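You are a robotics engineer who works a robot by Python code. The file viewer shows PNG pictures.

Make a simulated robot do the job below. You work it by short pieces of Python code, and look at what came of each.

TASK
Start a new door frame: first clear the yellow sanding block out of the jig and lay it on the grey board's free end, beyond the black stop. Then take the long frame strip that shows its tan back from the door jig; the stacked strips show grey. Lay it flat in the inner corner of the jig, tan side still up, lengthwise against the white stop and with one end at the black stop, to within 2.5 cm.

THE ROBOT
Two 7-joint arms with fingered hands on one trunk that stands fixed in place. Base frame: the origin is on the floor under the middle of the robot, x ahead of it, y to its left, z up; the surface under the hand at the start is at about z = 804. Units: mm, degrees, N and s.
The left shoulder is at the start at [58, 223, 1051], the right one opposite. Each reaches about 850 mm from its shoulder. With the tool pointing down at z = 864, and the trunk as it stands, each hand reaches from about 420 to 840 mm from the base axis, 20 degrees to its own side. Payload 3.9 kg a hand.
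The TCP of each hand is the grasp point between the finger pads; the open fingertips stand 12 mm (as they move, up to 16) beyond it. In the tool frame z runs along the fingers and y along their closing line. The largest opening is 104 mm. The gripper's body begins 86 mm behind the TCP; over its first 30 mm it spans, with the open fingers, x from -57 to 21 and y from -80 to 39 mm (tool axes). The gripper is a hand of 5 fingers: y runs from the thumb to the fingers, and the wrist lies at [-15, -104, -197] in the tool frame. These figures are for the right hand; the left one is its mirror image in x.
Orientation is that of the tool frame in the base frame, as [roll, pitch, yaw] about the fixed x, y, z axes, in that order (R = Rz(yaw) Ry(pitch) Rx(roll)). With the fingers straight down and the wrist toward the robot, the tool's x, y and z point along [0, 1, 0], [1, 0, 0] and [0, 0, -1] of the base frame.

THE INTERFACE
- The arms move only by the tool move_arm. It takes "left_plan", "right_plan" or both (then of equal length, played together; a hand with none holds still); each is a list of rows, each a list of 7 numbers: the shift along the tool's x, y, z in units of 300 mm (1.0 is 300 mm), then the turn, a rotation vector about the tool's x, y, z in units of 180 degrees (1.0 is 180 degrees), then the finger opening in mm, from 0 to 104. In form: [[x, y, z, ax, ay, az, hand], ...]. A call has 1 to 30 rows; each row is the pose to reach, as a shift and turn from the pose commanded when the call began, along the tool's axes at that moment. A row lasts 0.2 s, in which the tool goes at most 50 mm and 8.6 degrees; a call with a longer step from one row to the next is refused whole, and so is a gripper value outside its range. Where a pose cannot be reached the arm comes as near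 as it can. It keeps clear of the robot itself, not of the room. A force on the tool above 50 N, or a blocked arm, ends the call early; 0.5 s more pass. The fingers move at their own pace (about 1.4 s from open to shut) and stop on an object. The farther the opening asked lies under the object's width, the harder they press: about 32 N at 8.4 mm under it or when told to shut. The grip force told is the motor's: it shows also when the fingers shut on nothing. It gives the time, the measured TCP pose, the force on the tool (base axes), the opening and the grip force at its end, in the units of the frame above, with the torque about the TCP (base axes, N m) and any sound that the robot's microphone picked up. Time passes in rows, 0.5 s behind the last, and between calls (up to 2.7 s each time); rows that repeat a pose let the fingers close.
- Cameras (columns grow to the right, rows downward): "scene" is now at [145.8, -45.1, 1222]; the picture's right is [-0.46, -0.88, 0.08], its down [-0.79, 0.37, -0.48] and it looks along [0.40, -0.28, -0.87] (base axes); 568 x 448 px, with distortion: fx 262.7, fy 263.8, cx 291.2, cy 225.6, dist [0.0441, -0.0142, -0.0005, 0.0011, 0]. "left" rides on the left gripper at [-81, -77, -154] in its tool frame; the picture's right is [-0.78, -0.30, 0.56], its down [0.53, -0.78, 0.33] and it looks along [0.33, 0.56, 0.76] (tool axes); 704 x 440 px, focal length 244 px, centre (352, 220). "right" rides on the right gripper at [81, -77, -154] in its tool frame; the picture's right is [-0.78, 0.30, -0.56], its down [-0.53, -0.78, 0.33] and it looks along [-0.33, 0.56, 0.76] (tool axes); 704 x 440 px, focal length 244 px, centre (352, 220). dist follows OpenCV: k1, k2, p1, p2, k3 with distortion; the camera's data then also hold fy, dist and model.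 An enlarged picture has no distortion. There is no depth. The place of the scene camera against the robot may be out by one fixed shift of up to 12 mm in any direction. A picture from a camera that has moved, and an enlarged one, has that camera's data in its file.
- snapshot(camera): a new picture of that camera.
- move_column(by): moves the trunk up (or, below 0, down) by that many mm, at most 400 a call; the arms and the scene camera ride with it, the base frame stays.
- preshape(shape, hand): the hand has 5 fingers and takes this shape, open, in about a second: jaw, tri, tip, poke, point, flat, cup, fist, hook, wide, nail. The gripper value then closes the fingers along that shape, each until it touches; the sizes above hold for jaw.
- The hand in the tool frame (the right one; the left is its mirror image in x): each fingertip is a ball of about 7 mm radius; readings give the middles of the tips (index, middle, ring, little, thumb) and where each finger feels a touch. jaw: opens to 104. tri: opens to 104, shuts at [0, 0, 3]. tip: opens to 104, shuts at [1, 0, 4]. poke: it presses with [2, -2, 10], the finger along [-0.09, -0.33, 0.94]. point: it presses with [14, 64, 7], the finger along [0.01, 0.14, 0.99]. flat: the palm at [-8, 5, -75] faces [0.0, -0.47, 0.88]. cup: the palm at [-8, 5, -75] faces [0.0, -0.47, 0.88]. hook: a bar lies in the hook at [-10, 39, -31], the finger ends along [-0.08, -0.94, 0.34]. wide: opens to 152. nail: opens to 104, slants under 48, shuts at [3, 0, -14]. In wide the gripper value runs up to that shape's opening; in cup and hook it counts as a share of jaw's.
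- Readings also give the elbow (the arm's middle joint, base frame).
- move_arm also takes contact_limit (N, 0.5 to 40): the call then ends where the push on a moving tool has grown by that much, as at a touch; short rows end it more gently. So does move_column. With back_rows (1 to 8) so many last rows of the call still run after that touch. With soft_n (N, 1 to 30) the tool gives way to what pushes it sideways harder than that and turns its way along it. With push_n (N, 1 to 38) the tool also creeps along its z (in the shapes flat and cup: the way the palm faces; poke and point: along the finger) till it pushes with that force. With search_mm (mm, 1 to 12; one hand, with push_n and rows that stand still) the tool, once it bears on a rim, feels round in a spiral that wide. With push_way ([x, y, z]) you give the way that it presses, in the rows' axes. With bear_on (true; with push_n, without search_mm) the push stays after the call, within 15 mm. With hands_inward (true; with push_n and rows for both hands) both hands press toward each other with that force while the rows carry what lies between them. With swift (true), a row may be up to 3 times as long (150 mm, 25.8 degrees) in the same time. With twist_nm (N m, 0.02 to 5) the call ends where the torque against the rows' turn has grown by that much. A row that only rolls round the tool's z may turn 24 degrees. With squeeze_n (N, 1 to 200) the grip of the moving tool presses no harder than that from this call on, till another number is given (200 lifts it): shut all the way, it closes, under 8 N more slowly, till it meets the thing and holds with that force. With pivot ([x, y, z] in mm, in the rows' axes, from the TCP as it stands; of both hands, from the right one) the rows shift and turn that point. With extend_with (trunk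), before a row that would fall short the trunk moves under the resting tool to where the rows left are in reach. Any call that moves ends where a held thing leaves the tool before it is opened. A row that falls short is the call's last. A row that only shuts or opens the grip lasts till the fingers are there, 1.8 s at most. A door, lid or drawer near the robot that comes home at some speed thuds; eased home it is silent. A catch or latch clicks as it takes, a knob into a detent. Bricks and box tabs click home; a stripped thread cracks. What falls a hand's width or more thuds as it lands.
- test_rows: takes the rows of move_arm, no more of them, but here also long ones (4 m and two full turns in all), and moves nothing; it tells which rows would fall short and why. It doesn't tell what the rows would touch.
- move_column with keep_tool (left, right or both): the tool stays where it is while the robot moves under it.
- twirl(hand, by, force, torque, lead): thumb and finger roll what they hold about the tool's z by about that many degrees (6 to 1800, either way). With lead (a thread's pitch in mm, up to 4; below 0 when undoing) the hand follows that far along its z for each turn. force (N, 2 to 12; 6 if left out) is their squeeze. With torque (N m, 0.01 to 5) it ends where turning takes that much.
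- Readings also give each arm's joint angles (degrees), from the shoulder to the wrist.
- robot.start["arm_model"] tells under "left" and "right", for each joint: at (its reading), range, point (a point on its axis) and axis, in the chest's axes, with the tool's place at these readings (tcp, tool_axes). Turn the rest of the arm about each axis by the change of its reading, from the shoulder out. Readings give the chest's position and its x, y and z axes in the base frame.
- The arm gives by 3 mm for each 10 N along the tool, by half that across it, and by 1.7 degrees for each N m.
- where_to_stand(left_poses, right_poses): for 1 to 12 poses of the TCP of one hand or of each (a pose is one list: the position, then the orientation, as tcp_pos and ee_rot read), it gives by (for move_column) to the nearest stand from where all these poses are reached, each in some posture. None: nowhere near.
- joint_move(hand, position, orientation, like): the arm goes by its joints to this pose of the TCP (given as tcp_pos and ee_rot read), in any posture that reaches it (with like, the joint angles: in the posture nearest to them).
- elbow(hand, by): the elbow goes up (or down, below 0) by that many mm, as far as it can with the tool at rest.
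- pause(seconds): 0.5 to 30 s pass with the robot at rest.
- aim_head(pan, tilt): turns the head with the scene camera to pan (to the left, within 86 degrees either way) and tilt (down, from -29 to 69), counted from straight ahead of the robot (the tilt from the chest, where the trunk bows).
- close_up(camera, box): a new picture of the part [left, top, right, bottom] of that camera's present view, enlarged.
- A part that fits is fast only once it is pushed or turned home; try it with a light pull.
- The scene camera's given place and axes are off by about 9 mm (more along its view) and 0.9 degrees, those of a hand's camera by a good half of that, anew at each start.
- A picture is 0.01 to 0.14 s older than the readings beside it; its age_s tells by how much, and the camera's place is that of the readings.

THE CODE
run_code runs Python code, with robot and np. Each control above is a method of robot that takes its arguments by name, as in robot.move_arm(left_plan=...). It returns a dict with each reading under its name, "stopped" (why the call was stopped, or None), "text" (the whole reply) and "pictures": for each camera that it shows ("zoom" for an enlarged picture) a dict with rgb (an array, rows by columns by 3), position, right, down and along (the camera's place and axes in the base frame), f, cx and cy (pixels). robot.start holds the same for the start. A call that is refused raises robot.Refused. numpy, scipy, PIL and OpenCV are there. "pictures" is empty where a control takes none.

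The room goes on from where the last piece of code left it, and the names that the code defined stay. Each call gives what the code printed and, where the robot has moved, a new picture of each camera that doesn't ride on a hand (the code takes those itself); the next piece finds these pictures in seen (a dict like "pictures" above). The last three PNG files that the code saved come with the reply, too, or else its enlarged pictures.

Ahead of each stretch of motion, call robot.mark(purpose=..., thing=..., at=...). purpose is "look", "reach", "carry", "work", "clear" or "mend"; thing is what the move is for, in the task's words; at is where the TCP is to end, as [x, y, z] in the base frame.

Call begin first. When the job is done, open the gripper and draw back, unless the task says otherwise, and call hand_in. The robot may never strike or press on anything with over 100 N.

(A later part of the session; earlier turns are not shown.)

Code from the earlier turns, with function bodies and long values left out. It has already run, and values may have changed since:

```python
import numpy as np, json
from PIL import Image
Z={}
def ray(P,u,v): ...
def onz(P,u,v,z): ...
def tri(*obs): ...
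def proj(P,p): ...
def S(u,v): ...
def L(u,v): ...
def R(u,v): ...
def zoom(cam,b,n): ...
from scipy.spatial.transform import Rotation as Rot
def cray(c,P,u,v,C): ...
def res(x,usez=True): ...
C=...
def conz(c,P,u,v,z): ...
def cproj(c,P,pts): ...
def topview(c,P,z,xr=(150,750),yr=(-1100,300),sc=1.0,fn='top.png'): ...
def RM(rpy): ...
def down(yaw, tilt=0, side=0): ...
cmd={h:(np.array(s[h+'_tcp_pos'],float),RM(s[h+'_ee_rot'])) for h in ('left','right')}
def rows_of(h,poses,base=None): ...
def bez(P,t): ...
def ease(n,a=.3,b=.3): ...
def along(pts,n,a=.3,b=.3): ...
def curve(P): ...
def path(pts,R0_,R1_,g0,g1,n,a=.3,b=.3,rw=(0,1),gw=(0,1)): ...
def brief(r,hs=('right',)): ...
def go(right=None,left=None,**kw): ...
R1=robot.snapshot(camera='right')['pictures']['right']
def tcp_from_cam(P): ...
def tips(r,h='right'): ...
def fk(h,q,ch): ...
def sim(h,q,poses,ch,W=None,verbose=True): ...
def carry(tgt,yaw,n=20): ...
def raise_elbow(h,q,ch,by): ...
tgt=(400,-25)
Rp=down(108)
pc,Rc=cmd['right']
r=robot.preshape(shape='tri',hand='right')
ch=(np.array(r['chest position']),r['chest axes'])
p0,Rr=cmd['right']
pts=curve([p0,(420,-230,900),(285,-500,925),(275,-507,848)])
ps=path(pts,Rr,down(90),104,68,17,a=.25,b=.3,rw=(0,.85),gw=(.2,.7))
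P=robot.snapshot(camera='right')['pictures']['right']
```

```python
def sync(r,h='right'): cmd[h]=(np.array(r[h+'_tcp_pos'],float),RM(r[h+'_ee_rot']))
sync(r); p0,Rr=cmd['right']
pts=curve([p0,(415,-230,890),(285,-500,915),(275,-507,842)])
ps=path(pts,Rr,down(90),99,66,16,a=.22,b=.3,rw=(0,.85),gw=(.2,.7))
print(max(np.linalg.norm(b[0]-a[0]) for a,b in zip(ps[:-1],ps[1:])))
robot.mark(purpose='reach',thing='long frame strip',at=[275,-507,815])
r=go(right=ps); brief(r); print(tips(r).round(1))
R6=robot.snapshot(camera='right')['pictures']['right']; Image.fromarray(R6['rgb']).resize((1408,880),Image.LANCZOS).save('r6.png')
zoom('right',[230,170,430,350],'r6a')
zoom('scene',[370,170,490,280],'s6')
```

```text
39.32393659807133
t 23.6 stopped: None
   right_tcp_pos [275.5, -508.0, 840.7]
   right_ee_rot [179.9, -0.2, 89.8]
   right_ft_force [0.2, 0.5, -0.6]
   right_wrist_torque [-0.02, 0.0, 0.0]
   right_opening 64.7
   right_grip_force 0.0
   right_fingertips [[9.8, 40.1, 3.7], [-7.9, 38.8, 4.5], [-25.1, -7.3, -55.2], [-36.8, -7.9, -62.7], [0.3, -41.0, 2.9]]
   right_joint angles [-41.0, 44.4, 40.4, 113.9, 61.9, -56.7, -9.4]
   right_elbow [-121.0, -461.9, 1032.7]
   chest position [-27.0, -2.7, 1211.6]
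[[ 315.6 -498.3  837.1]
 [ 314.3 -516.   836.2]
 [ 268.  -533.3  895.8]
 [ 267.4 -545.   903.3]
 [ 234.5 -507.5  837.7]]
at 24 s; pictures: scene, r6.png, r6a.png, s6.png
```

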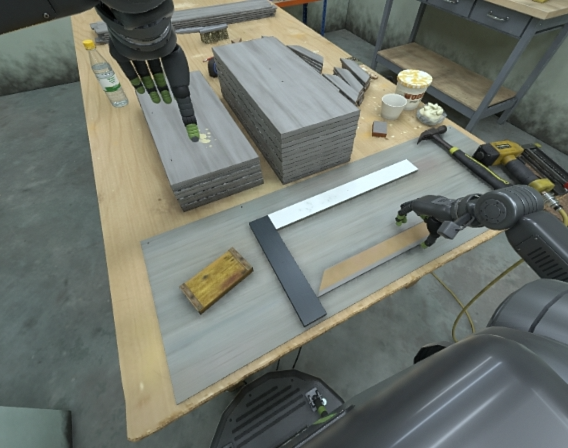

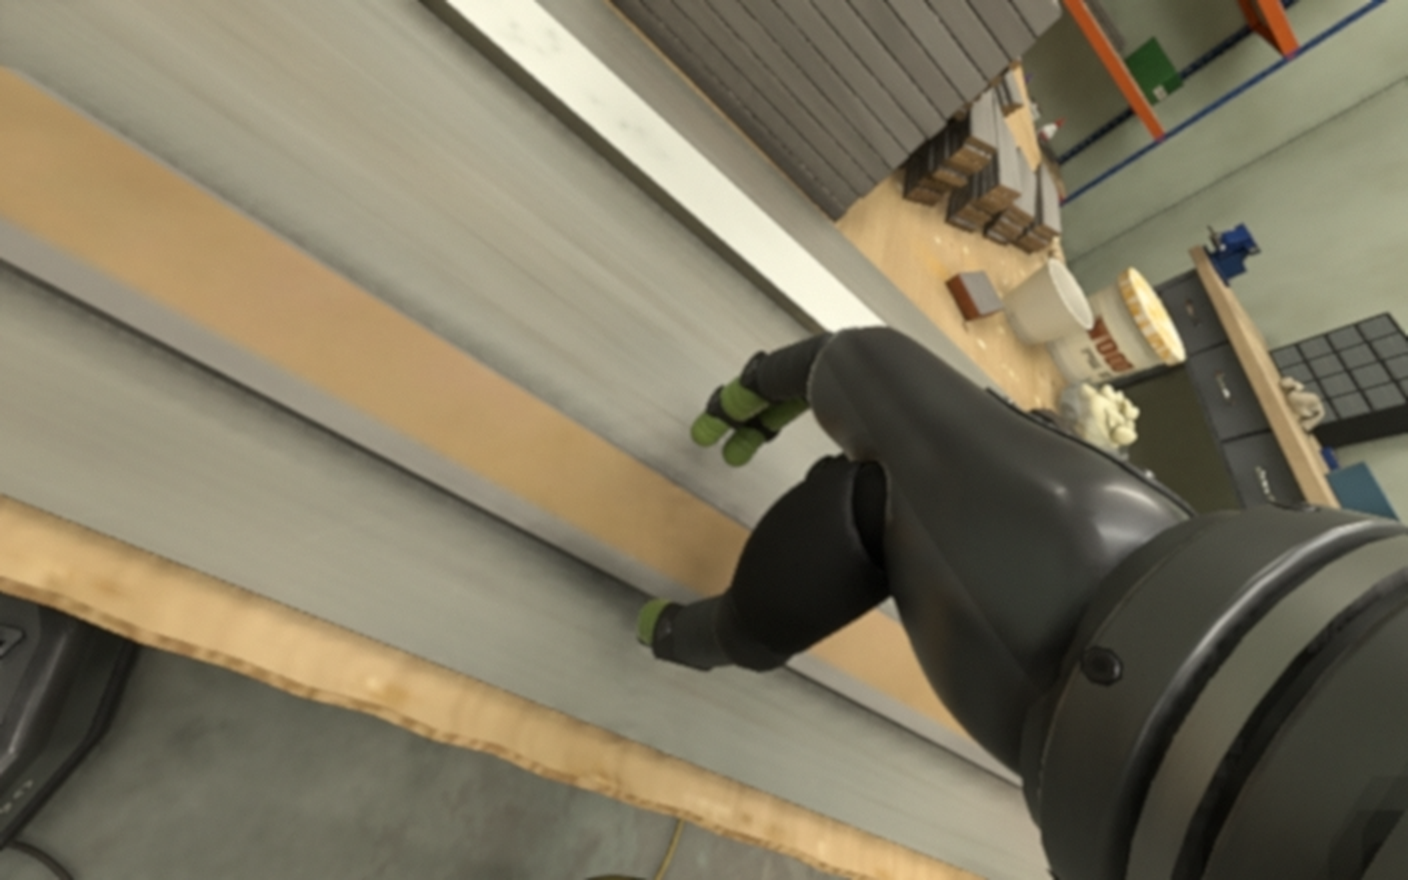

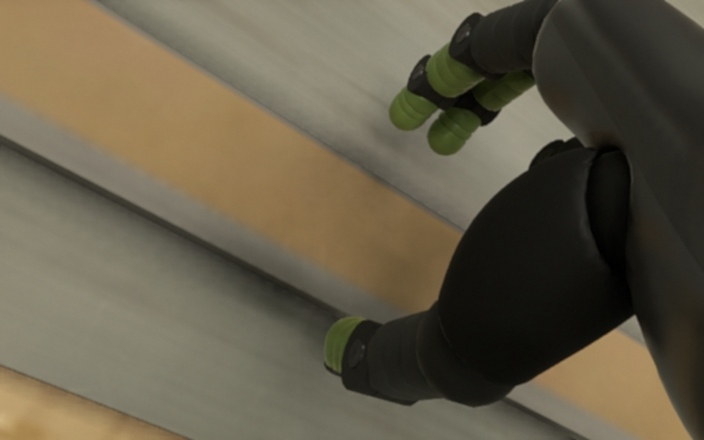

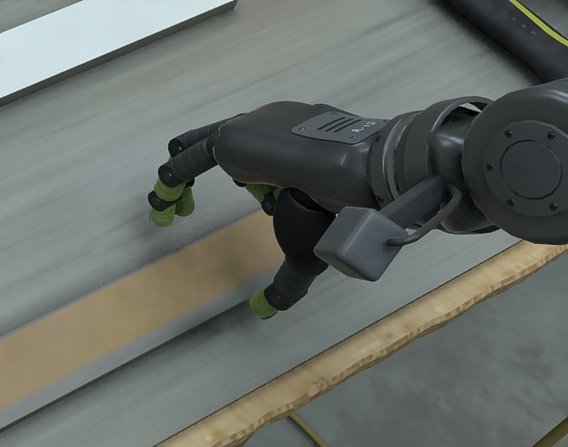

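```python
A=Z['r6a']
for n,(u,v,z) in dict(far1=(98,0,813),far2=(463,230,813),near1=(0,134,813),near2=(340,314,813),near3=(590,438,813)).items(): print(n,conz('r',A,u,v,z))
def Rp_(P,u,v): return (P,(u+.5)/2-.5,(v+.5)/2-.5)
print('short corner',conz('r',*Rp_(R6,5,67),813),'near',conz('r',*Rp_(R6,0,257),813),conz('r',*Rp_(R6,1020,781),813))
print('R1 far edge',conz('r',*Rp_(R1,0,617),813),conz('r',*Rp_(R1,680,877),813))
print('white',conz('r',*Rp_(R6,447,0),816.5),conz('r',*Rp_(R6,828,331),816.5),conz('r',*Rp_(R6,420,0),804))
zoom('right',[140,180,210,224],'r6b')
zoom('scene',[305,255,365,305],'s6b')
```

```text
far1 [ 301.2 -395.   813. ]
far2 [ 300.5 -547.5  813. ]
near1 [ 250.4 -398.3  813. ]
near2 [ 249.1 -509.7  813. ]
near3 [ 250.6 -630.6  813. ]
short corner [ 299.4 -261.2  813. ] near [ 250.6 -302.2  813. ] [ 252.2 -773.   813. ]
R1 far edge [ 303.6 -426.4  813. ] [ 300.6 -644.2  813. ]
white [ 459.9 -295.9  816.5] [ 459.5 -563.8  816.5] [ 463.4 -281.6  804. ]
at 24 s; pictures: r6b.png, s6b.png
```

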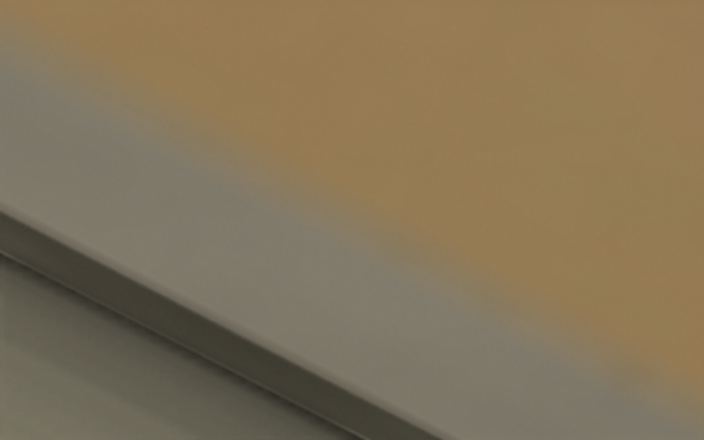

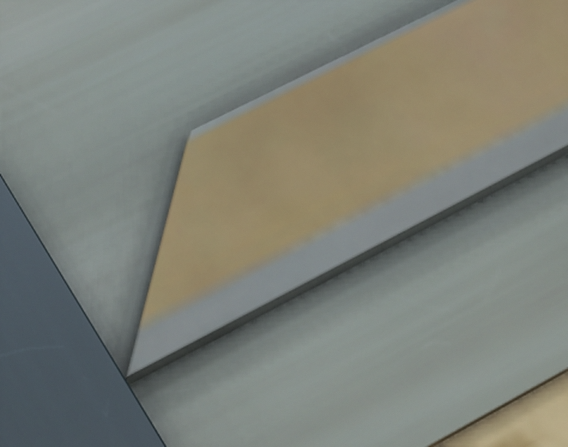

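```python
A=Z['r6b']
for (ut,vt),(ub,vb) in [((0,208),(0,254)),((360,396),(360,440))]:
    pb=conz('r',A,ub,vb,804)
    print(pb,[(z,conz('r',A,ut,vt,z)[0]) for z in (810,811,812,813,814,815)])
```

```text
[ 250.6 -369.2  804. ] [(810, np.float64(251.4)), (811, np.float64(251.1)), (812, np.float64(250.8)), (813, np.float64(250.5)), (814, np.float64(250.2)), (815, np.float64(249.9))]
[ 250.5 -391.8  804. ] [(810, np.float64(251.3)), (811, np.float64(251.0)), (812, np.float64(250.7)), (813, np.float64(250.4)), (814, np.float64(250.1)), (815, np.float64(249.8))]
at 24 s; pictures: none, as the robot has not moved
```

```python
sync(r); Rs=down(90)
robot.mark(purpose='reach',thing='long frame strip',at=[275.5,-507,815])
ps=[((275.7,-507.3,z),Rs,66) for z in (833,826,821,818,816,814.5,813)]
r=go(right=ps,contact_limit=2.5); brief(r); print(tips(r).round(1))
zoom('right',[230,170,430,350],'r7a')
```

```text
t 26.0 stopped: stopped in row 7 (right hand): the force on the tool changed by as much as was asked; the commanded pose now lies on the row's line, as far along as the tool got
   right_tcp_pos [275.9, -506.7, 816.7]
   right_ee_rot [-179.9, 0.2, 90.3]
   right_ft_force [0.0, 0.6, 0.7]
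   right_wrist_torque [-0.02, -0.04, -0.06]
   right_opening 64.8
   right_grip_force 0.0
   right_fingertips [[9.8, 40.1, 3.7], [-8.7, 40.7, 4.4], [-25.1, -7.3, -55.2], [-36.8, -7.9, -62.7], [0.3, -41.0, 2.9]]
   right_touch [None, [-13.3, 40.1, 12.1], None, None, None]
   right_joint angles [-39.7, 43.5, 36.6, 111.3, 60.3, -53.8, -11.3]
   right_elbow [-120.2, -454.9, 1025.5]
   chest position [-27.0, -2.7, 1211.5]
[[ 315.9 -496.7  812.9]
 [ 316.6 -515.2  812.3]
 [ 268.8 -531.6  872. ]
 [ 268.3 -543.3  879.5]
 [ 234.9 -506.6  813.9]]
at 26 s; pictures: scene, r7a.png
```

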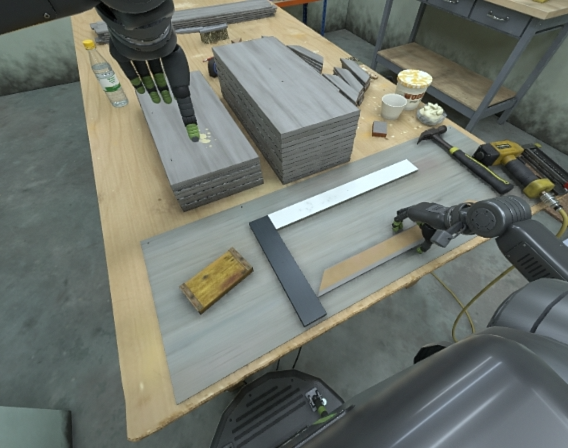

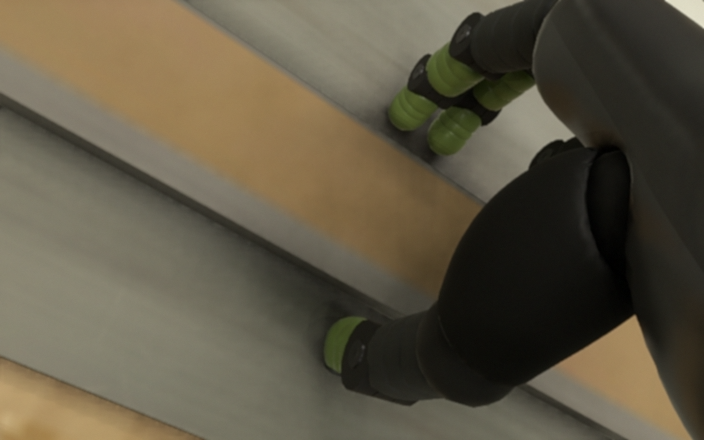

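```python
sync(r); p0,Rr=cmd['right']; Rs=down(90,1.2)
pg=np.array([275.9,-507,815.9])
r=go(right=[(pg,Rs,66),(pg,Rs,66),(pg,Rs,34),(pg,Rs,34)],push_n=3,squeeze_n=18); brief(r); print(r['text'].split('\n')[0]); print(tips(r).round(1))
zoom('right',[230,170,430,350],'r8a')
zoom('scene',[370,185,470,270],'s8')
R8=robot.snapshot(camera='right')['pictures']['right']; Image.fromarray(R8['rgb']).resize((1408,880),Image.LANCZOS).save('r8.png')
```

```text
t 28.0 stopped: None
   right_tcp_pos [274.6, -506.8, 815.6]
   right_ee_rot [178.7, -0.2, 89.7]
   right_ft_force [-1.9, -1.8, 3.4]
   right_mean force [-1.39, -0.25, 3.86]
   right_wrist_torque [0.04, 0.16, -0.03]
   right_opening 42.7
   right_grip_force 17.8
   right_fingertips [[9.6, 26.6, 3.5], [-9.4, 26.3, 3.8], [-24.1, -7.0, -61.5], [-36.4, -8.5, -66.9], [-0.4, -32.8, 3.2]]
   right_touch [[9.5, 22.7, 4.2], [-8.5, 23.4, 4.3], None, None, [-0.2, -29.4, 3.7]]
   right_joint angles [-40.1, 42.4, 37.2, 111.5, 60.5, -52.7, -11.9]
   right_elbow [-122.7, -450.3, 1026.7]
   chest position [-27.4, -2.4, 1211.6]
t: 28.0
[[ 301.3 -497.3  812.7]
 [ 300.9 -516.3  812.4]
 [ 266.1 -531.1  876.8]
 [ 264.4 -543.4  882.2]
 [ 241.9 -507.   811.7]]
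at 28 s; pictures: scene, r8a.png, s8.png, r8.png
```

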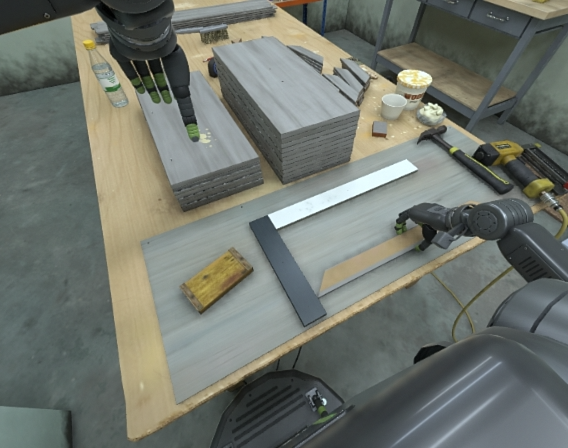

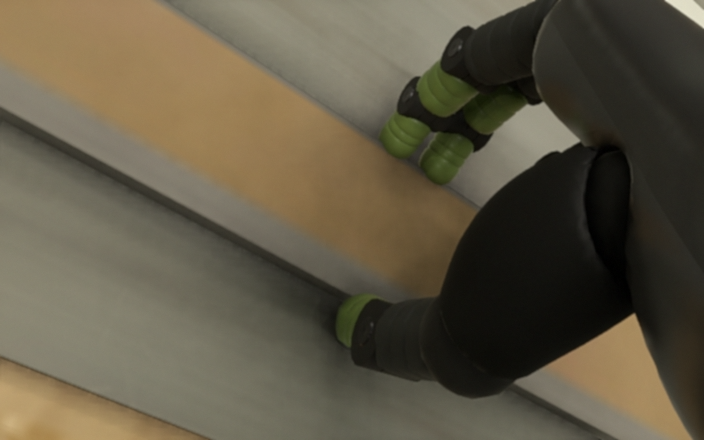

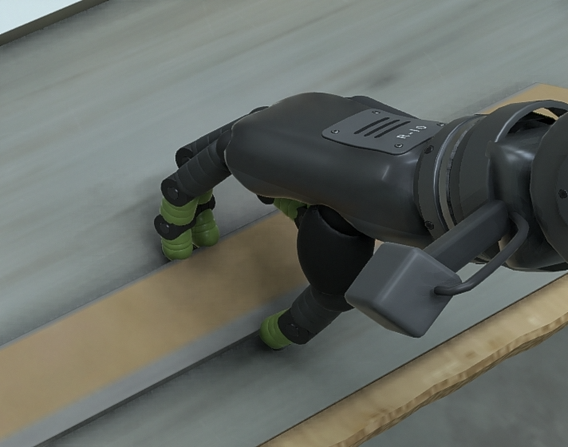

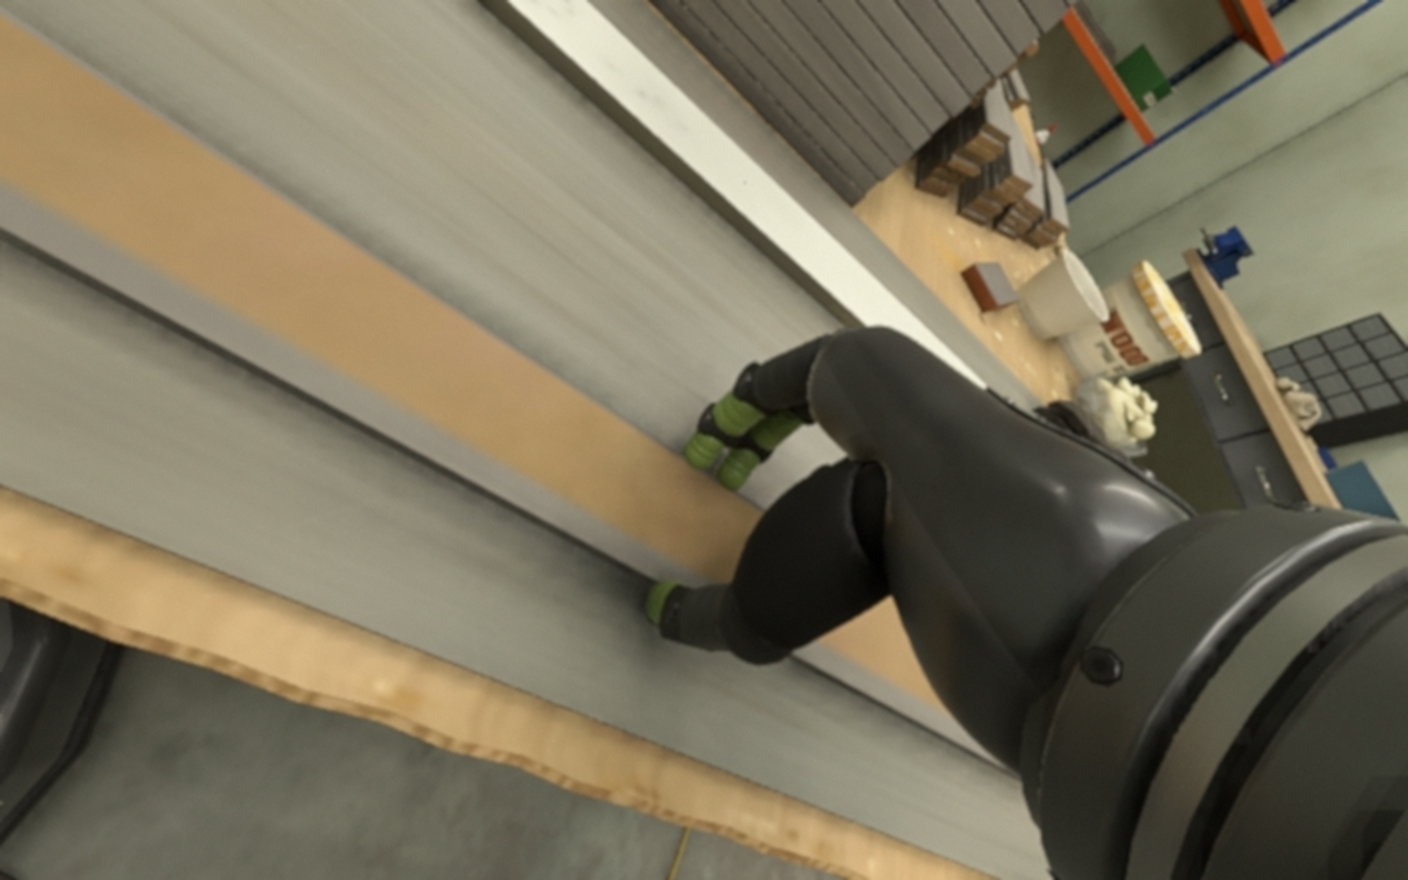

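```python
A=Z['r8a']
for n,(u,v,z) in dict(far1=(160,0,813.4),far2=(476,205,813.4),near1=(0,105,813.4),near2=(335,286,813.4),near3=(612,438,813.4)).items(): print(n,conz('r',A,u,v,z))
sync(r); p0,Rr=cmd['right']
ps=[(p0+[0,-.5,3],Rs,34),(p0+[0,-1.5,10],Rs,34),(p0+[2,-2.5,18],Rs,34)]
ps+=path(curve([p0+[2,-2.5,18],p0+[8,-3,34],(405,-510,848),(413,-510,829)]),Rs,Rs,34,34,9,a=.2,b=.45)
print(np.round([a[0] for a in ps]))
robot.mark(purpose='carry',thing='long frame strip',at=[417,-508,816])
r=go(right=ps); brief(r); print(tips(r).round(1))
zoom('right',[230,170,430,350],'r9a')
zoom('scene',[255,140,465,270],'s9')
R9=robot.snapshot(camera='right')['pictures']['right']; Image.fromarray(R9['rgb']).resize((1408,880),Image.LANCZOS).save('r9.png')
```

```text
far1 [ 297.  -410.7  813.4]
far2 [ 297.1 -532.8  813.4]
near1 [ 248.1 -397.5  813.4]
near2 [ 247.4 -492.5  813.4]
near3 [ 245.8 -612.   813.4]
[[ 275. -507.  819.]
 [ 275. -508.  826.]
 [ 277. -509.  834.]
 [ 283. -509.  839.]
 [ 302. -510.  843.]
 [ 323. -510.  844.]
 [ 343. -510.  844.]
 [ 364. -510.  843.]
 [ 384. -510.  841.]
 [ 400. -510.  837.]
 [ 411. -510.  832.]
 [ 413. -510.  829.]]
t 30.7 stopped: None
   right_tcp_pos [415.0, -509.4, 829.3]
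   right_ee_rot [178.8, 0.0, 90.2]
   right_ft_force [0.2, 0.0, -2.0]
   right_wrist_torque [-0.02, -0.04, 0.0]
   right_opening 42.1
   right_grip_force 18.1
   right_fingertips [[9.6, 26.6, 3.5], [-9.4, 26.3, 3.8], [-25.1, -5.2, -65.2], [-37.1, -4.9, -70.8], [0.1, -32.9, 3.0]]
   right_touch [[9.1, 23.4, 4.3], [-9.1, 23.4, 4.8], None, None, [-0.2, -28.7, 4.0]]
   right_joint angles [-7.9, 55.2, 10.2, 94.5, 57.5, -54.0, -2.9]
   right_elbow [3.8, -494.8, 1027.7]
   chest position [-26.6, -4.5, 1211.3]
[[ 441.6 -499.7  826.4]
 [ 441.4 -518.7  826.1]
 [ 408.5 -534.5  894.4]
 [ 408.7 -546.5  900. ]
 [ 382.2 -509.4  825.6]]
at 31 s; pictures: scene, r9a.png, s9.png, r9.png
```

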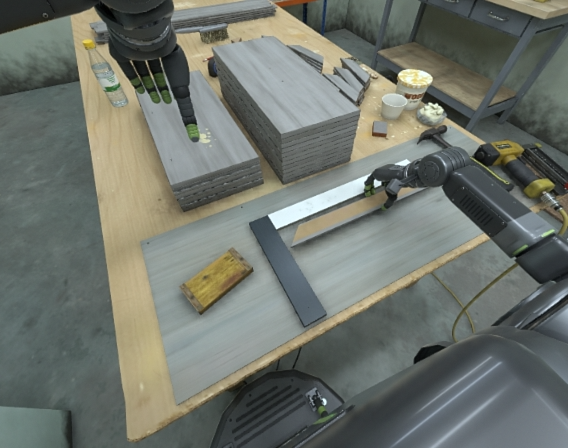

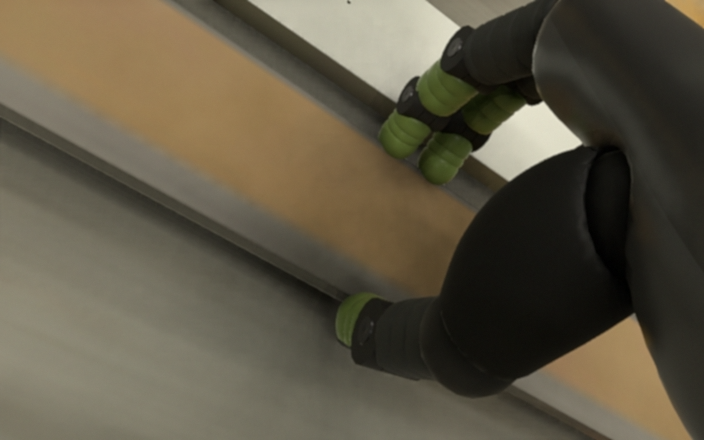

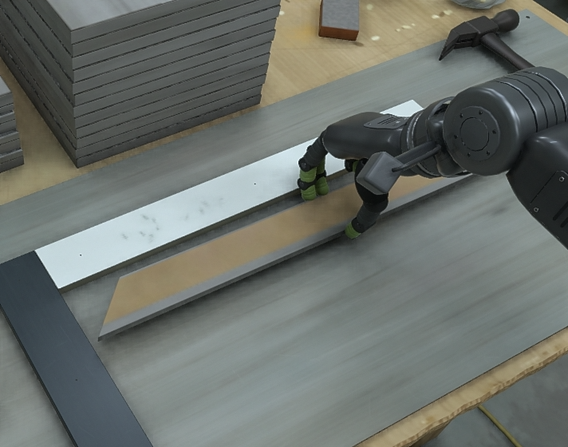

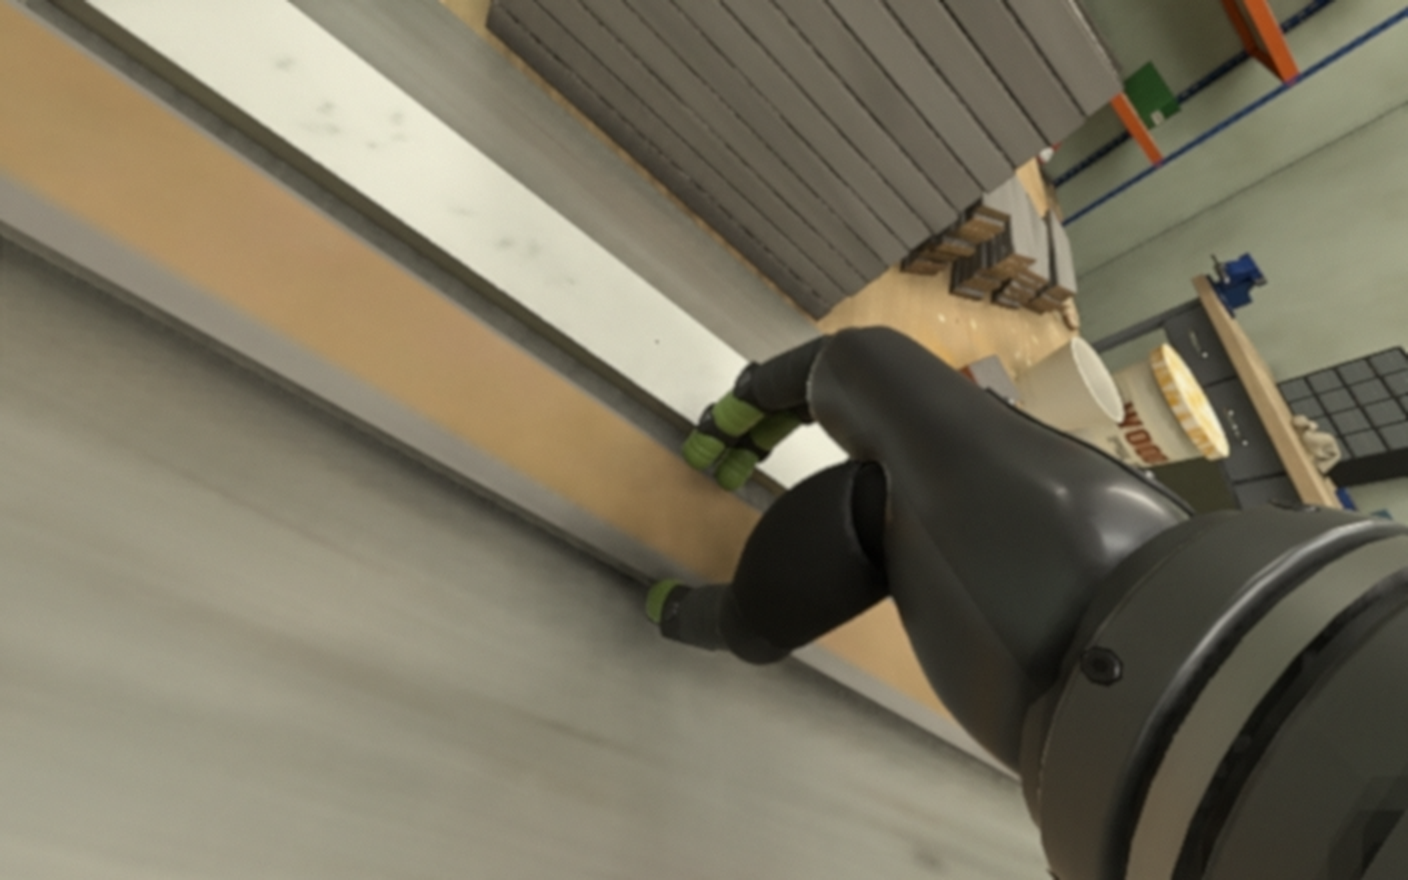

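```python
zoom('scene',[260,205,330,260],'s9b')
Lp=robot.snapshot(camera='left')['pictures']['left']
print(cproj('l',Lp,np.array([[461,-211,816.],[387,-214,827],[437,-265,827]])))
c_=cproj('l',Lp,np.array([[420,-235,820.]]))[0]
zoom('left',[int(c_[0]-55),int(c_[1]-40),int(c_[0]+55),int(c_[1]+40)],'l9b')
A=Z['r9a']
for n,(u,v,z) in dict(far1=(168,0,827),far2=(476,210,827),near1=(0,100,827),near3=(612,438,827),w1=(250,0,816.8),w2=(505,181,816.8)).items(): print(n,conz('r',A,u,v,z))
```

```text
[[544.84787598 288.40553759]
 [586.85894017 336.77694966]
 [597.2682546  286.58189568]]
far1 [ 436.1 -413.5  827. ]
far2 [ 434.1 -532.6  827. ]
near1 [ 387.3 -398.8  827. ]
near3 [ 386.  -610.3  827. ]
w1 [ 461.3 -432.1  816.8]
w2 [ 460.1 -549.5  816.8]
at 31 s; pictures: s9b.png, l9b.png
```

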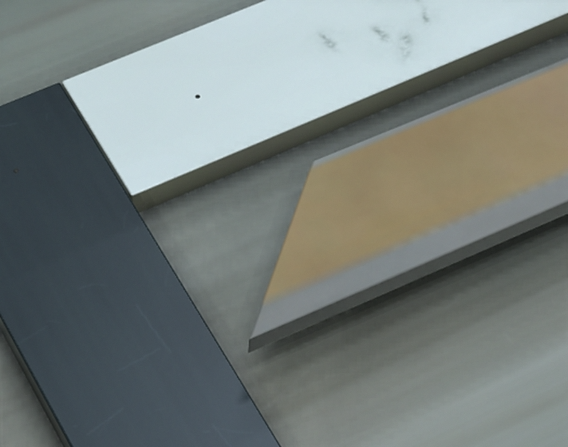

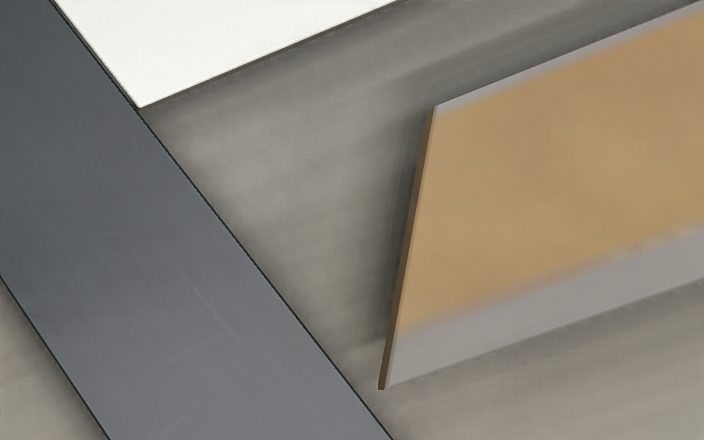

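```python
def ctri(*obs):
    A=np.zeros((3,3));b=np.zeros(3);rs=[]
    for c,P,u,v in obs:
        o,d=cray(c,P,u,v,C);M=np.eye(3)-np.outer(d,d);A+=M;b+=M@o;rs.append((o,M))
    p=np.linalg.solve(A,b)
    return p.round(1),[round(float(np.linalg.norm(M@(p-o))),1) for o,M in rs]
a,b=Z['s9b'],Z['l9b']
print('corner',ctri(('s',a,133,195),('l',b,140,107)))
print('tip top',ctri(('s',a,249,340),('l',b,385,387)))
print('tip bot',ctri(('s',a,249,353),('l',b,378,390)))
print('short',ctri(('s',a,314,161),('l',b,436,105)))
print('black edge',conz('l',b,392,439,816.3),conz('l',b,265,277,816.3),conz('l',b,140,107,816.6),'tip',conz('l',b,385,387,827))
print('black edge',conz('s',a,281,446,816.3),conz('s',a,133,195,816.6),'tip',conz('s',a,249,340,827))
```

```text
corner (array([ 464. , -213.3,  811. ]), [0.6, 0.6])
tip top (array([ 385.8, -215.6,  830. ]), [0.4, 0.4])
tip bot (array([ 385.1, -215. ,  823.7]), [0.7, 0.7])
short (array([ 436.9, -266.5,  829.2]), [0.6, 0.6])
black edge [ 374.6 -210.6  816.3] [ 415.4 -210.6  816.3] [ 463.6 -212.2  816.6] tip [ 385.7 -215.6  827. ]
black edge [ 355.3 -211.   816.3] [ 460.1 -212.3  816.6] tip [ 387.3 -216.9  827. ]
at 31 s; pictures: none, as the robot has not moved
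```

```python
sync(r); p0,Rr=cmd['right']; print(p0)
Rq=down(90.1,1.2)
ps=[((416,-508.6,824),Rq,34),((416.5,-507.8,820),Rq,34),((416.5,-507.6,817.5),Rq,34),((416.5,-507.6,815.8),Rq,34),((416.5,-507.6,814.8),Rq,34)]
robot.mark(purpose='carry',thing='long frame strip',at=[416.5,-507.6,816])
r=go(right=ps,contact_limit=4); brief(r); print(tips(r).round(1))
zoom('scene',[260,205,330,260],'s10b')
zoom('right',[230,170,430,350],'r10a')
```

```text
[ 415.  -509.4  829.3]
t 32.0 stopped: stopped in row 4 (right hand): the force on the tool changed by as much as was asked; the commanded pose now lies on the row's line, as far along as the tool got
   right_tcp_pos [417.2, -507.6, 823.0]
   right_ee_rot [178.5, -0.1, 90.1]
   right_ft_force [-0.1, 0.7, 2.5]
   right_wrist_torque [0.01, -0.07, 0.01]
   right_opening 37.4
   right_grip_force 18.2
   right_fingertips [[8.9, 24.6, 3.7], [-8.0, 26.6, 4.7], [-24.4, -3.6, -65.3], [-37.1, -4.9, -70.8], [-0.5, -29.8, 2.9]]
   right_touch [[12.2, 25.1, 12.4], [-5.6, 25.3, 12.4], None, None, [-1.2, -25.3, 2.9]]
   right_joint angles [-7.5, 54.5, 9.5, 93.8, 57.0, -53.1, -3.3]
   right_elbow [7.8, -495.9, 1022.6]
   chest position [-27.0, -4.1, 1211.3]
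[[ 441.9 -498.7  820. ]
 [ 443.9 -515.5  819. ]
 [ 411.9 -532.1  888.1]
 [ 410.5 -544.8  893.6]
 [ 387.5 -508.1  819.3]]
at 32 s; pictures: scene, s10b.png, r10a.png
```

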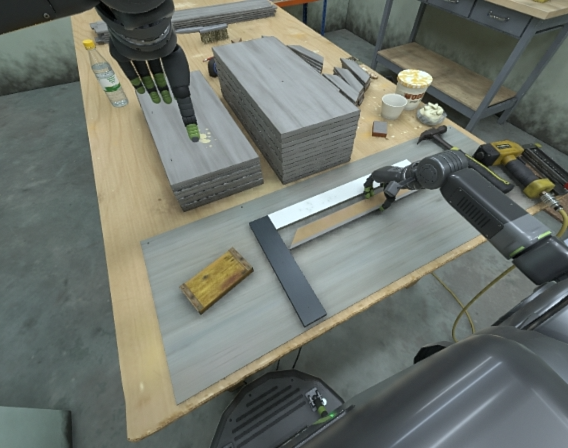

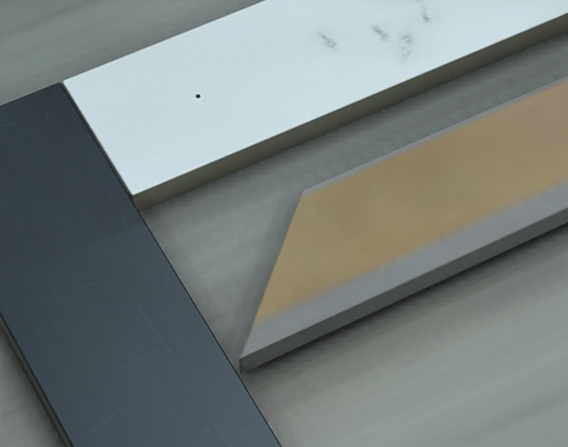

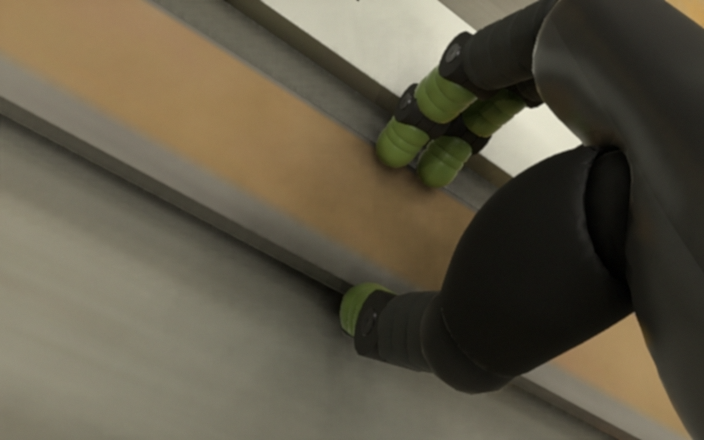

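```python
zoom('left',[int(c_[0]-55),int(c_[1]-40),int(c_[0]+55),int(c_[1]+40)],'l10b')
zoom('scene',[340,150,450,230],'s10c')
```

```text
at 32 s; pictures: l10b.png, s10c.png
```

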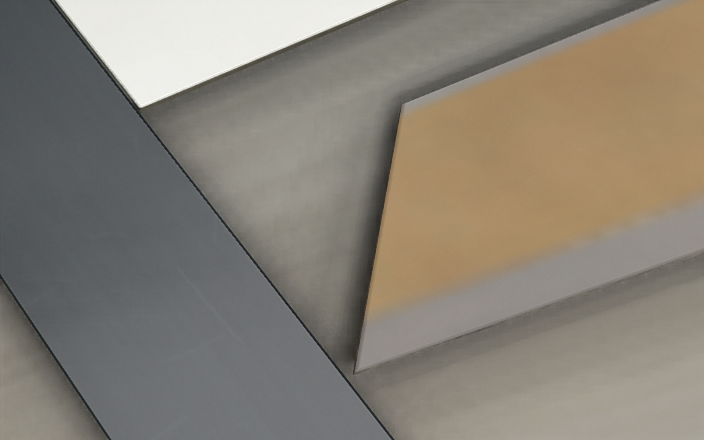

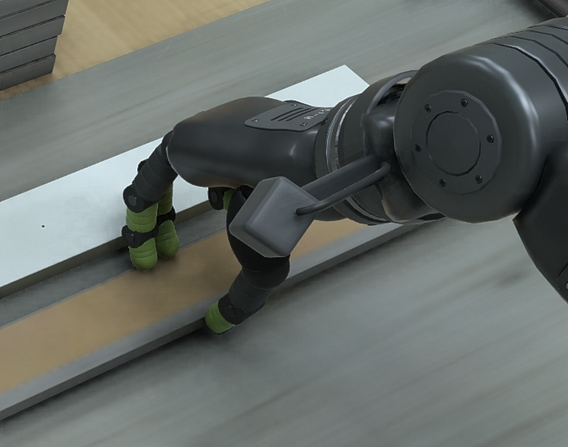

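```python
a,b=Z['s10b'],Z['l10b']
print('corner',ctri(('s',a,133,195),('l',b,141,107)))
print('tip top',ctri(('s',a,240,359),('l',b,356,372)))
print('short',ctri(('s',a,304,191),('l',b,404,104)))
print('tip',conz('l',b,356,372,821),'short',conz('l',b,404,104,813.4),conz('l',b,660,0,813.4),'stop',conz('l',b,141,107,816.6),conz('l',b,392,0,816.6))
A=Z['r10a']
for n,(u,v,z) in dict(far1=(148,0,813.4),far2=(476,210,813.4),near1=(0,96,821),near3=(612,438,821),w1=(260,0,816.8),w2=(510,181,816.8)).items(): print(n,conz('r',A,u,v,z))
```

```text
corner (array([ 463.9, -213.3,  810.7]), [0.5, 0.5])
tip top (array([ 389.4, -214.2,  813.9]), [0.5, 0.5])
short (array([ 440.5, -265.3,  808.3]), [0.7, 0.7])
tip [ 390. -213.  821.] short [ 440.5 -263.6  813.4] [ 440.9 -322.1  813.4] stop [ 463.6 -212.3  816.6] [ 463.7 -277.7  816.6]
far1 [ 439.9 -407.7  813.4]
far2 [ 441.8 -538.1  813.4]
near1 [ 390.  -397.3  821. ]
near3 [ 388. -611.  821.]
w1 [ 461.7 -433.9  816.8]
w2 [ 459.5 -547.8  816.8]
at 32 s; pictures: none, as the robot has not moved
```

```python
sync(r); p0,Rr=cmd['right']
def about(p,R_,c,deg):
    Q=Rot.from_euler('y',-deg,degrees=True)   # positive: far side goes up
    return np.array(c)+Q.apply(np.array(p)-np.array(c)),Q*R_
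c0=[440,-507.6,804.6]
ps=[(*about(p0,Rr,c0,d),34) for d in (2,4.6,6.5)]
print(ps[-1][0],ps[-1][1].as_euler('xyz',degrees=True), ps[-1][0]+ps[-1][1].apply(r['right_fingertips'][4]))
ps+=[(ps[-1][0],ps[-1][1],57)]
robot.mark(purpose='carry',thing='long frame strip',at=[float(v) for v in ps[-1][0].round()])
r=go(right=ps,contact_limit=7); brief(r); print(tips(r).round(1))
zoom('scene',[260,205,330,260],'s11b')
zoom('right',[230,170,430,350],'r11a')
zoom('scene',[340,150,450,230],'s11c')
```

```text
[ 415.26362256 -507.6         820.30068887] [ 1.72000002e+02 -8.80368714e-02  9.01106775e+01] [ 386.15823514 -508.14543775  813.28079422]
t 34.2 stopped: None
   right_tcp_pos [417.2, -507.7, 821.2]
   right_ee_rot [172.2, 0.0, 89.9]
   right_ft_force [1.7, -0.4, 5.1]
   right_wrist_torque [-0.01, 0.15, 0.01]
   right_opening 58.3
   right_grip_force 0.0
   right_fingertips [[9.1, 36.6, 4.3], [-9.3, 35.8, 3.6], [-24.7, -6.4, -58.4], [-36.1, -7.4, -61.8], [0.2, -39.1, 3.5]]
   right_touch [None, None, None, None, [5.1, -43.0, 11.2]]
   right_joint angles [-12.6, 51.7, 13.7, 95.5, 56.6, -46.0, -5.5]
   right_elbow [-13.8, -484.4, 1012.6]
   chest position [-27.4, -3.1, 1210.9]
[[ 454.1 -498.7  821.9]
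 [ 453.1 -517.1  822.5]
 [ 402.9 -532.4  878.2]
 [ 401.4 -543.8  881.4]
 [ 378.9 -507.4  812.4]]
at 34 s; pictures: scene, s11b.png, r11a.png, s11c.png
```

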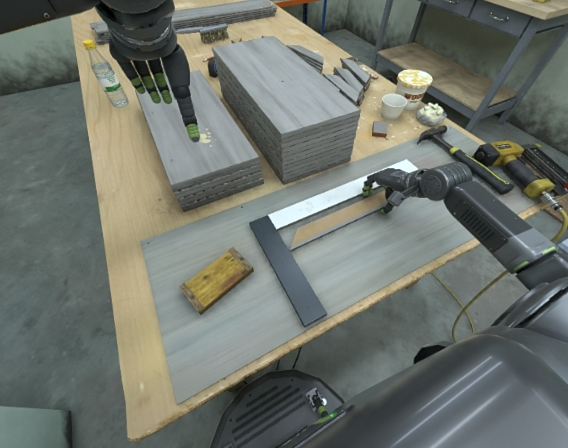

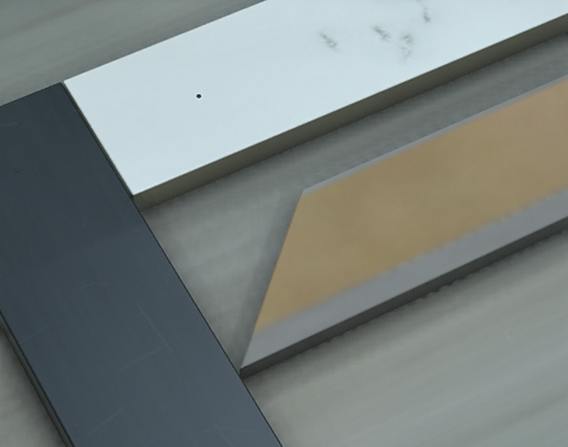

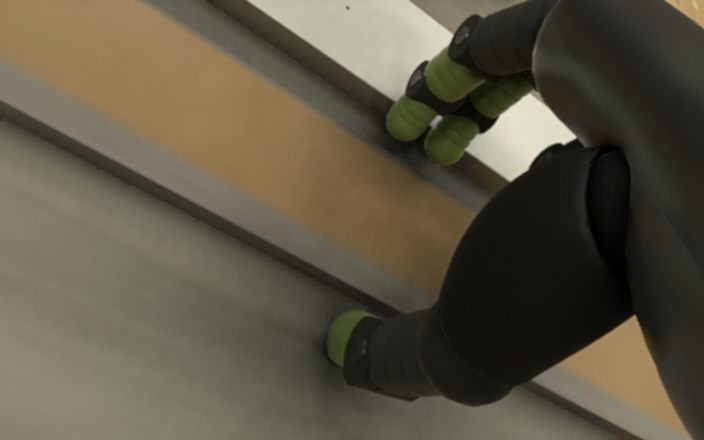

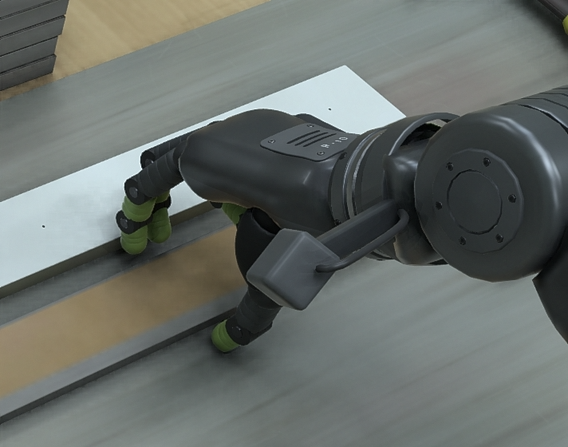

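```python
sync(r); p0,Rr=cmd['right']; th=tips(r)[4]
def pp(deg,dx,dz=2.2):
    p,R_=about(p0,Rr,th,deg); return (p+[dx,-.3,dz],R_,57)
ps=[pp(2.5,0,2.0),pp(5,2),pp(5.5,7),pp(5.5,12),pp(5.5,17),pp(5.5,21.5),pp(5.5,25),pp(5.5,27.5),pp(5.5,30)]
for p,R_,g in ps: print((p+R_.apply(r['right_fingertips'][0])).round(1),(p+R_.apply(r['right_fingertips'][4])).round(1))
robot.mark(purpose='work',thing='long frame strip',at=[float(v) for v in ps[-2][0].round()])
r=go(right=ps,contact_limit=9); brief(r); print(tips(r).round(1))
zoom('scene',[260,195,330,250],'s12b')
zoom('left',[int(c_[0]-55),int(c_[1]-40),int(c_[0]+55),int(c_[1]+40)],'l12b')
R12=robot.snapshot(camera='right')['pictures']['right']; Image.fromarray(R12['rgb']).resize((1408,880),Image.LANCZOS).save('r12.png')
```

```text
[ 453.6 -499.   827.2] [ 378.9 -507.7  814.4]
[ 454.9 -499.   830.6] [ 380.9 -507.7  814.6]
[ 459.8 -499.   831.3] [ 385.9 -507.7  814.6]
[ 464.8 -499.   831.3] [ 390.9 -507.7  814.6]
[ 469.8 -499.   831.3] [ 395.9 -507.7  814.6]
[ 474.3 -499.   831.3] [ 400.4 -507.7  814.6]
[ 477.8 -499.   831.3] [ 403.9 -507.7  814.6]
[ 480.3 -499.   831.3] [ 406.4 -507.7  814.6]
[ 482.8 -499.   831.3] [ 408.9 -507.7  814.6]
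t 36.5 stopped: None
   right_tcp_pos [442.5, -508.4, 824.5]
   right_ee_rot [167.2, 0.3, 90.0]
   right_ft_force [-3.5, 0.1, 6.0]
   right_wrist_torque [0.01, 0.29, 0.01]
   right_opening 60.1
   right_grip_force 0.1
   right_fingertips [[9.1, 36.6, 4.3], [-9.3, 35.8, 3.6], [-24.8, -6.8, -56.5], [-36.1, -7.4, -61.8], [0.1, -37.7, 2.9]]
   right_touch [None, None, None, None, [2.6, -40.6, 9.8]]
   right_joint angles [-9.1, 49.9, 11.9, 93.0, 56.4, -41.6, -8.1]
   right_elbow [-3.4, -476.6, 1001.6]
   chest position [-26.5, -3.7, 1210.3]
[[ 479.1 -499.3  828.4]
 [ 478.2 -517.7  829. ]
 [ 423.4 -532.9  878.2]
 [ 421.6 -544.2  883.3]
 [ 406.4 -508.4  813.3]]
at 37 s; pictures: scene, s12b.png, l12b.png, r12.png
```

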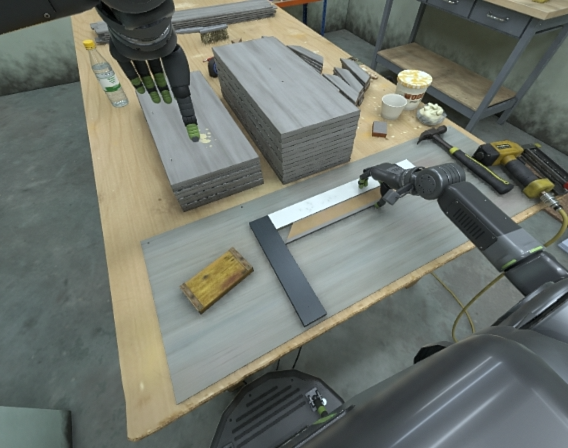

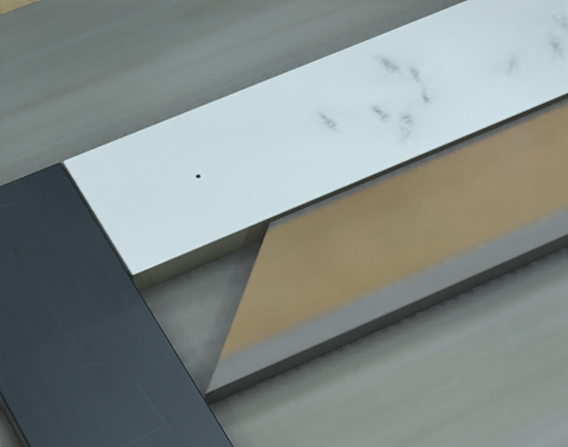

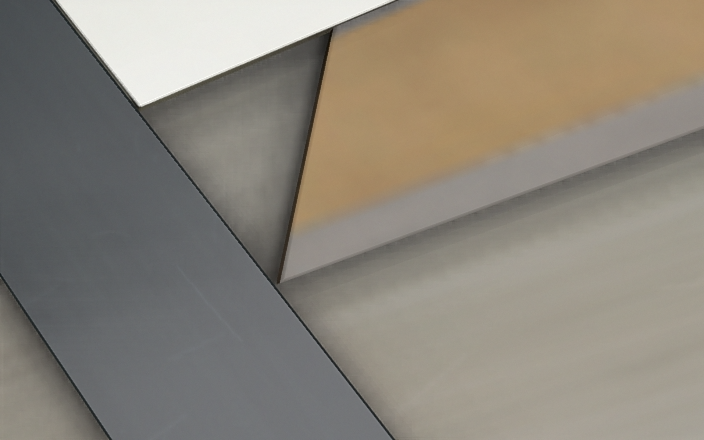

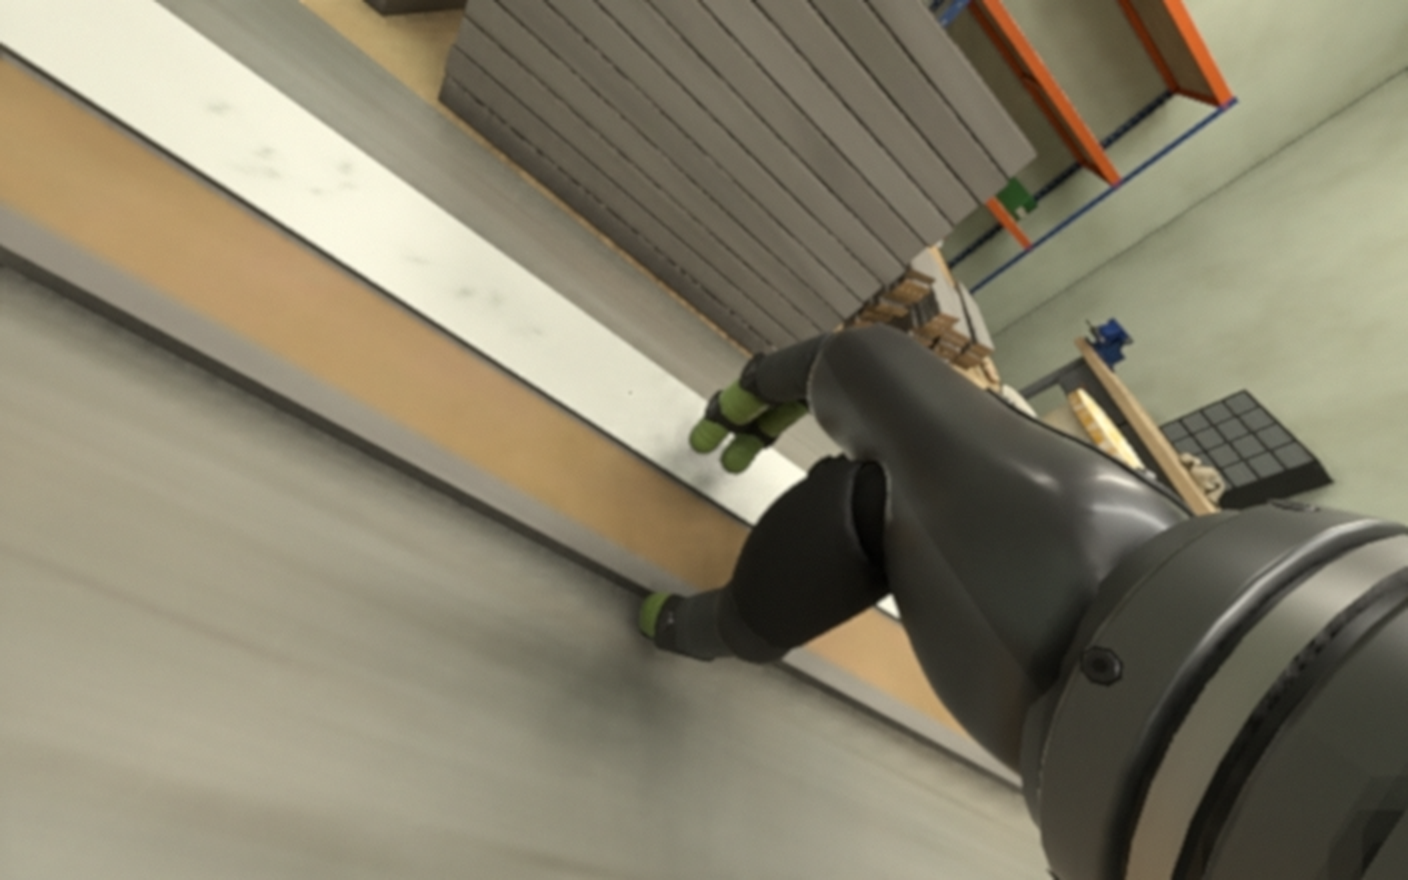

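```python
sync(r); p0,Rr=cmd['right']
ps=[(p0+[-4,0,3],Rr,57),(p0+[-9,0,14],Rr,57)]
ps+=path(curve([p0+[-9,0,14],p0+[-20,0,50],p0+[-45,0,100],(372,-505,965)]),Rr,down(90,5),66,104,6,a=.1,b=.5,gw=(0,.6))
print(np.round([a[0] for a in ps]))
robot.mark(purpose='clear',thing='long frame strip',at=[372,-505,965])
r=go(right=ps); brief(r)
zoom('scene',[150,130,480,350],'s13')
zoom('left',[int(c_[0]-55),int(c_[1]-40),int(c_[0]+55),int(c_[1]+40)],'l13b')
R13=robot.snapshot(camera='right')['pictures']['right']; Image.fromarray(R13['rgb']).resize((1408,880),Image.LANCZOS).save('r13.png')
```

```text
[[ 438. -508.  828.]
 [ 434. -508.  838.]
 [ 426. -508.  861.]
 [ 414. -508.  888.]
 [ 401. -508.  915.]
 [ 387. -507.  940.]
 [ 376. -506.  958.]
 [ 372. -505.  965.]]
t 39.1 stopped: None
   right_tcp_pos [370.7, -503.6, 962.7]
   right_ee_rot [174.3, -0.5, 90.2]
   right_ft_force [-0.1, -0.1, -0.1]
   right_wrist_torque [-0.02, -0.01, 0.02]
   right_opening 96.9
   right_grip_force 0.1
   right_fingertips [[9.1, 58.4, 2.6], [-9.2, 59.2, 3.3], [-24.8, -6.8, -56.5], [-36.1, -7.4, -61.8], [0.2, -59.5, 1.1]]
   right_joint angles [-25.0, 58.8, 39.3, 113.1, 65.8, -66.1, 2.0]
   right_elbow [-43.5, -511.1, 1060.1]
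   chest position [-26.4, -2.9, 1211.0]
at 40 s; pictures: scene, s13.png, l13b.png, r13.png
```

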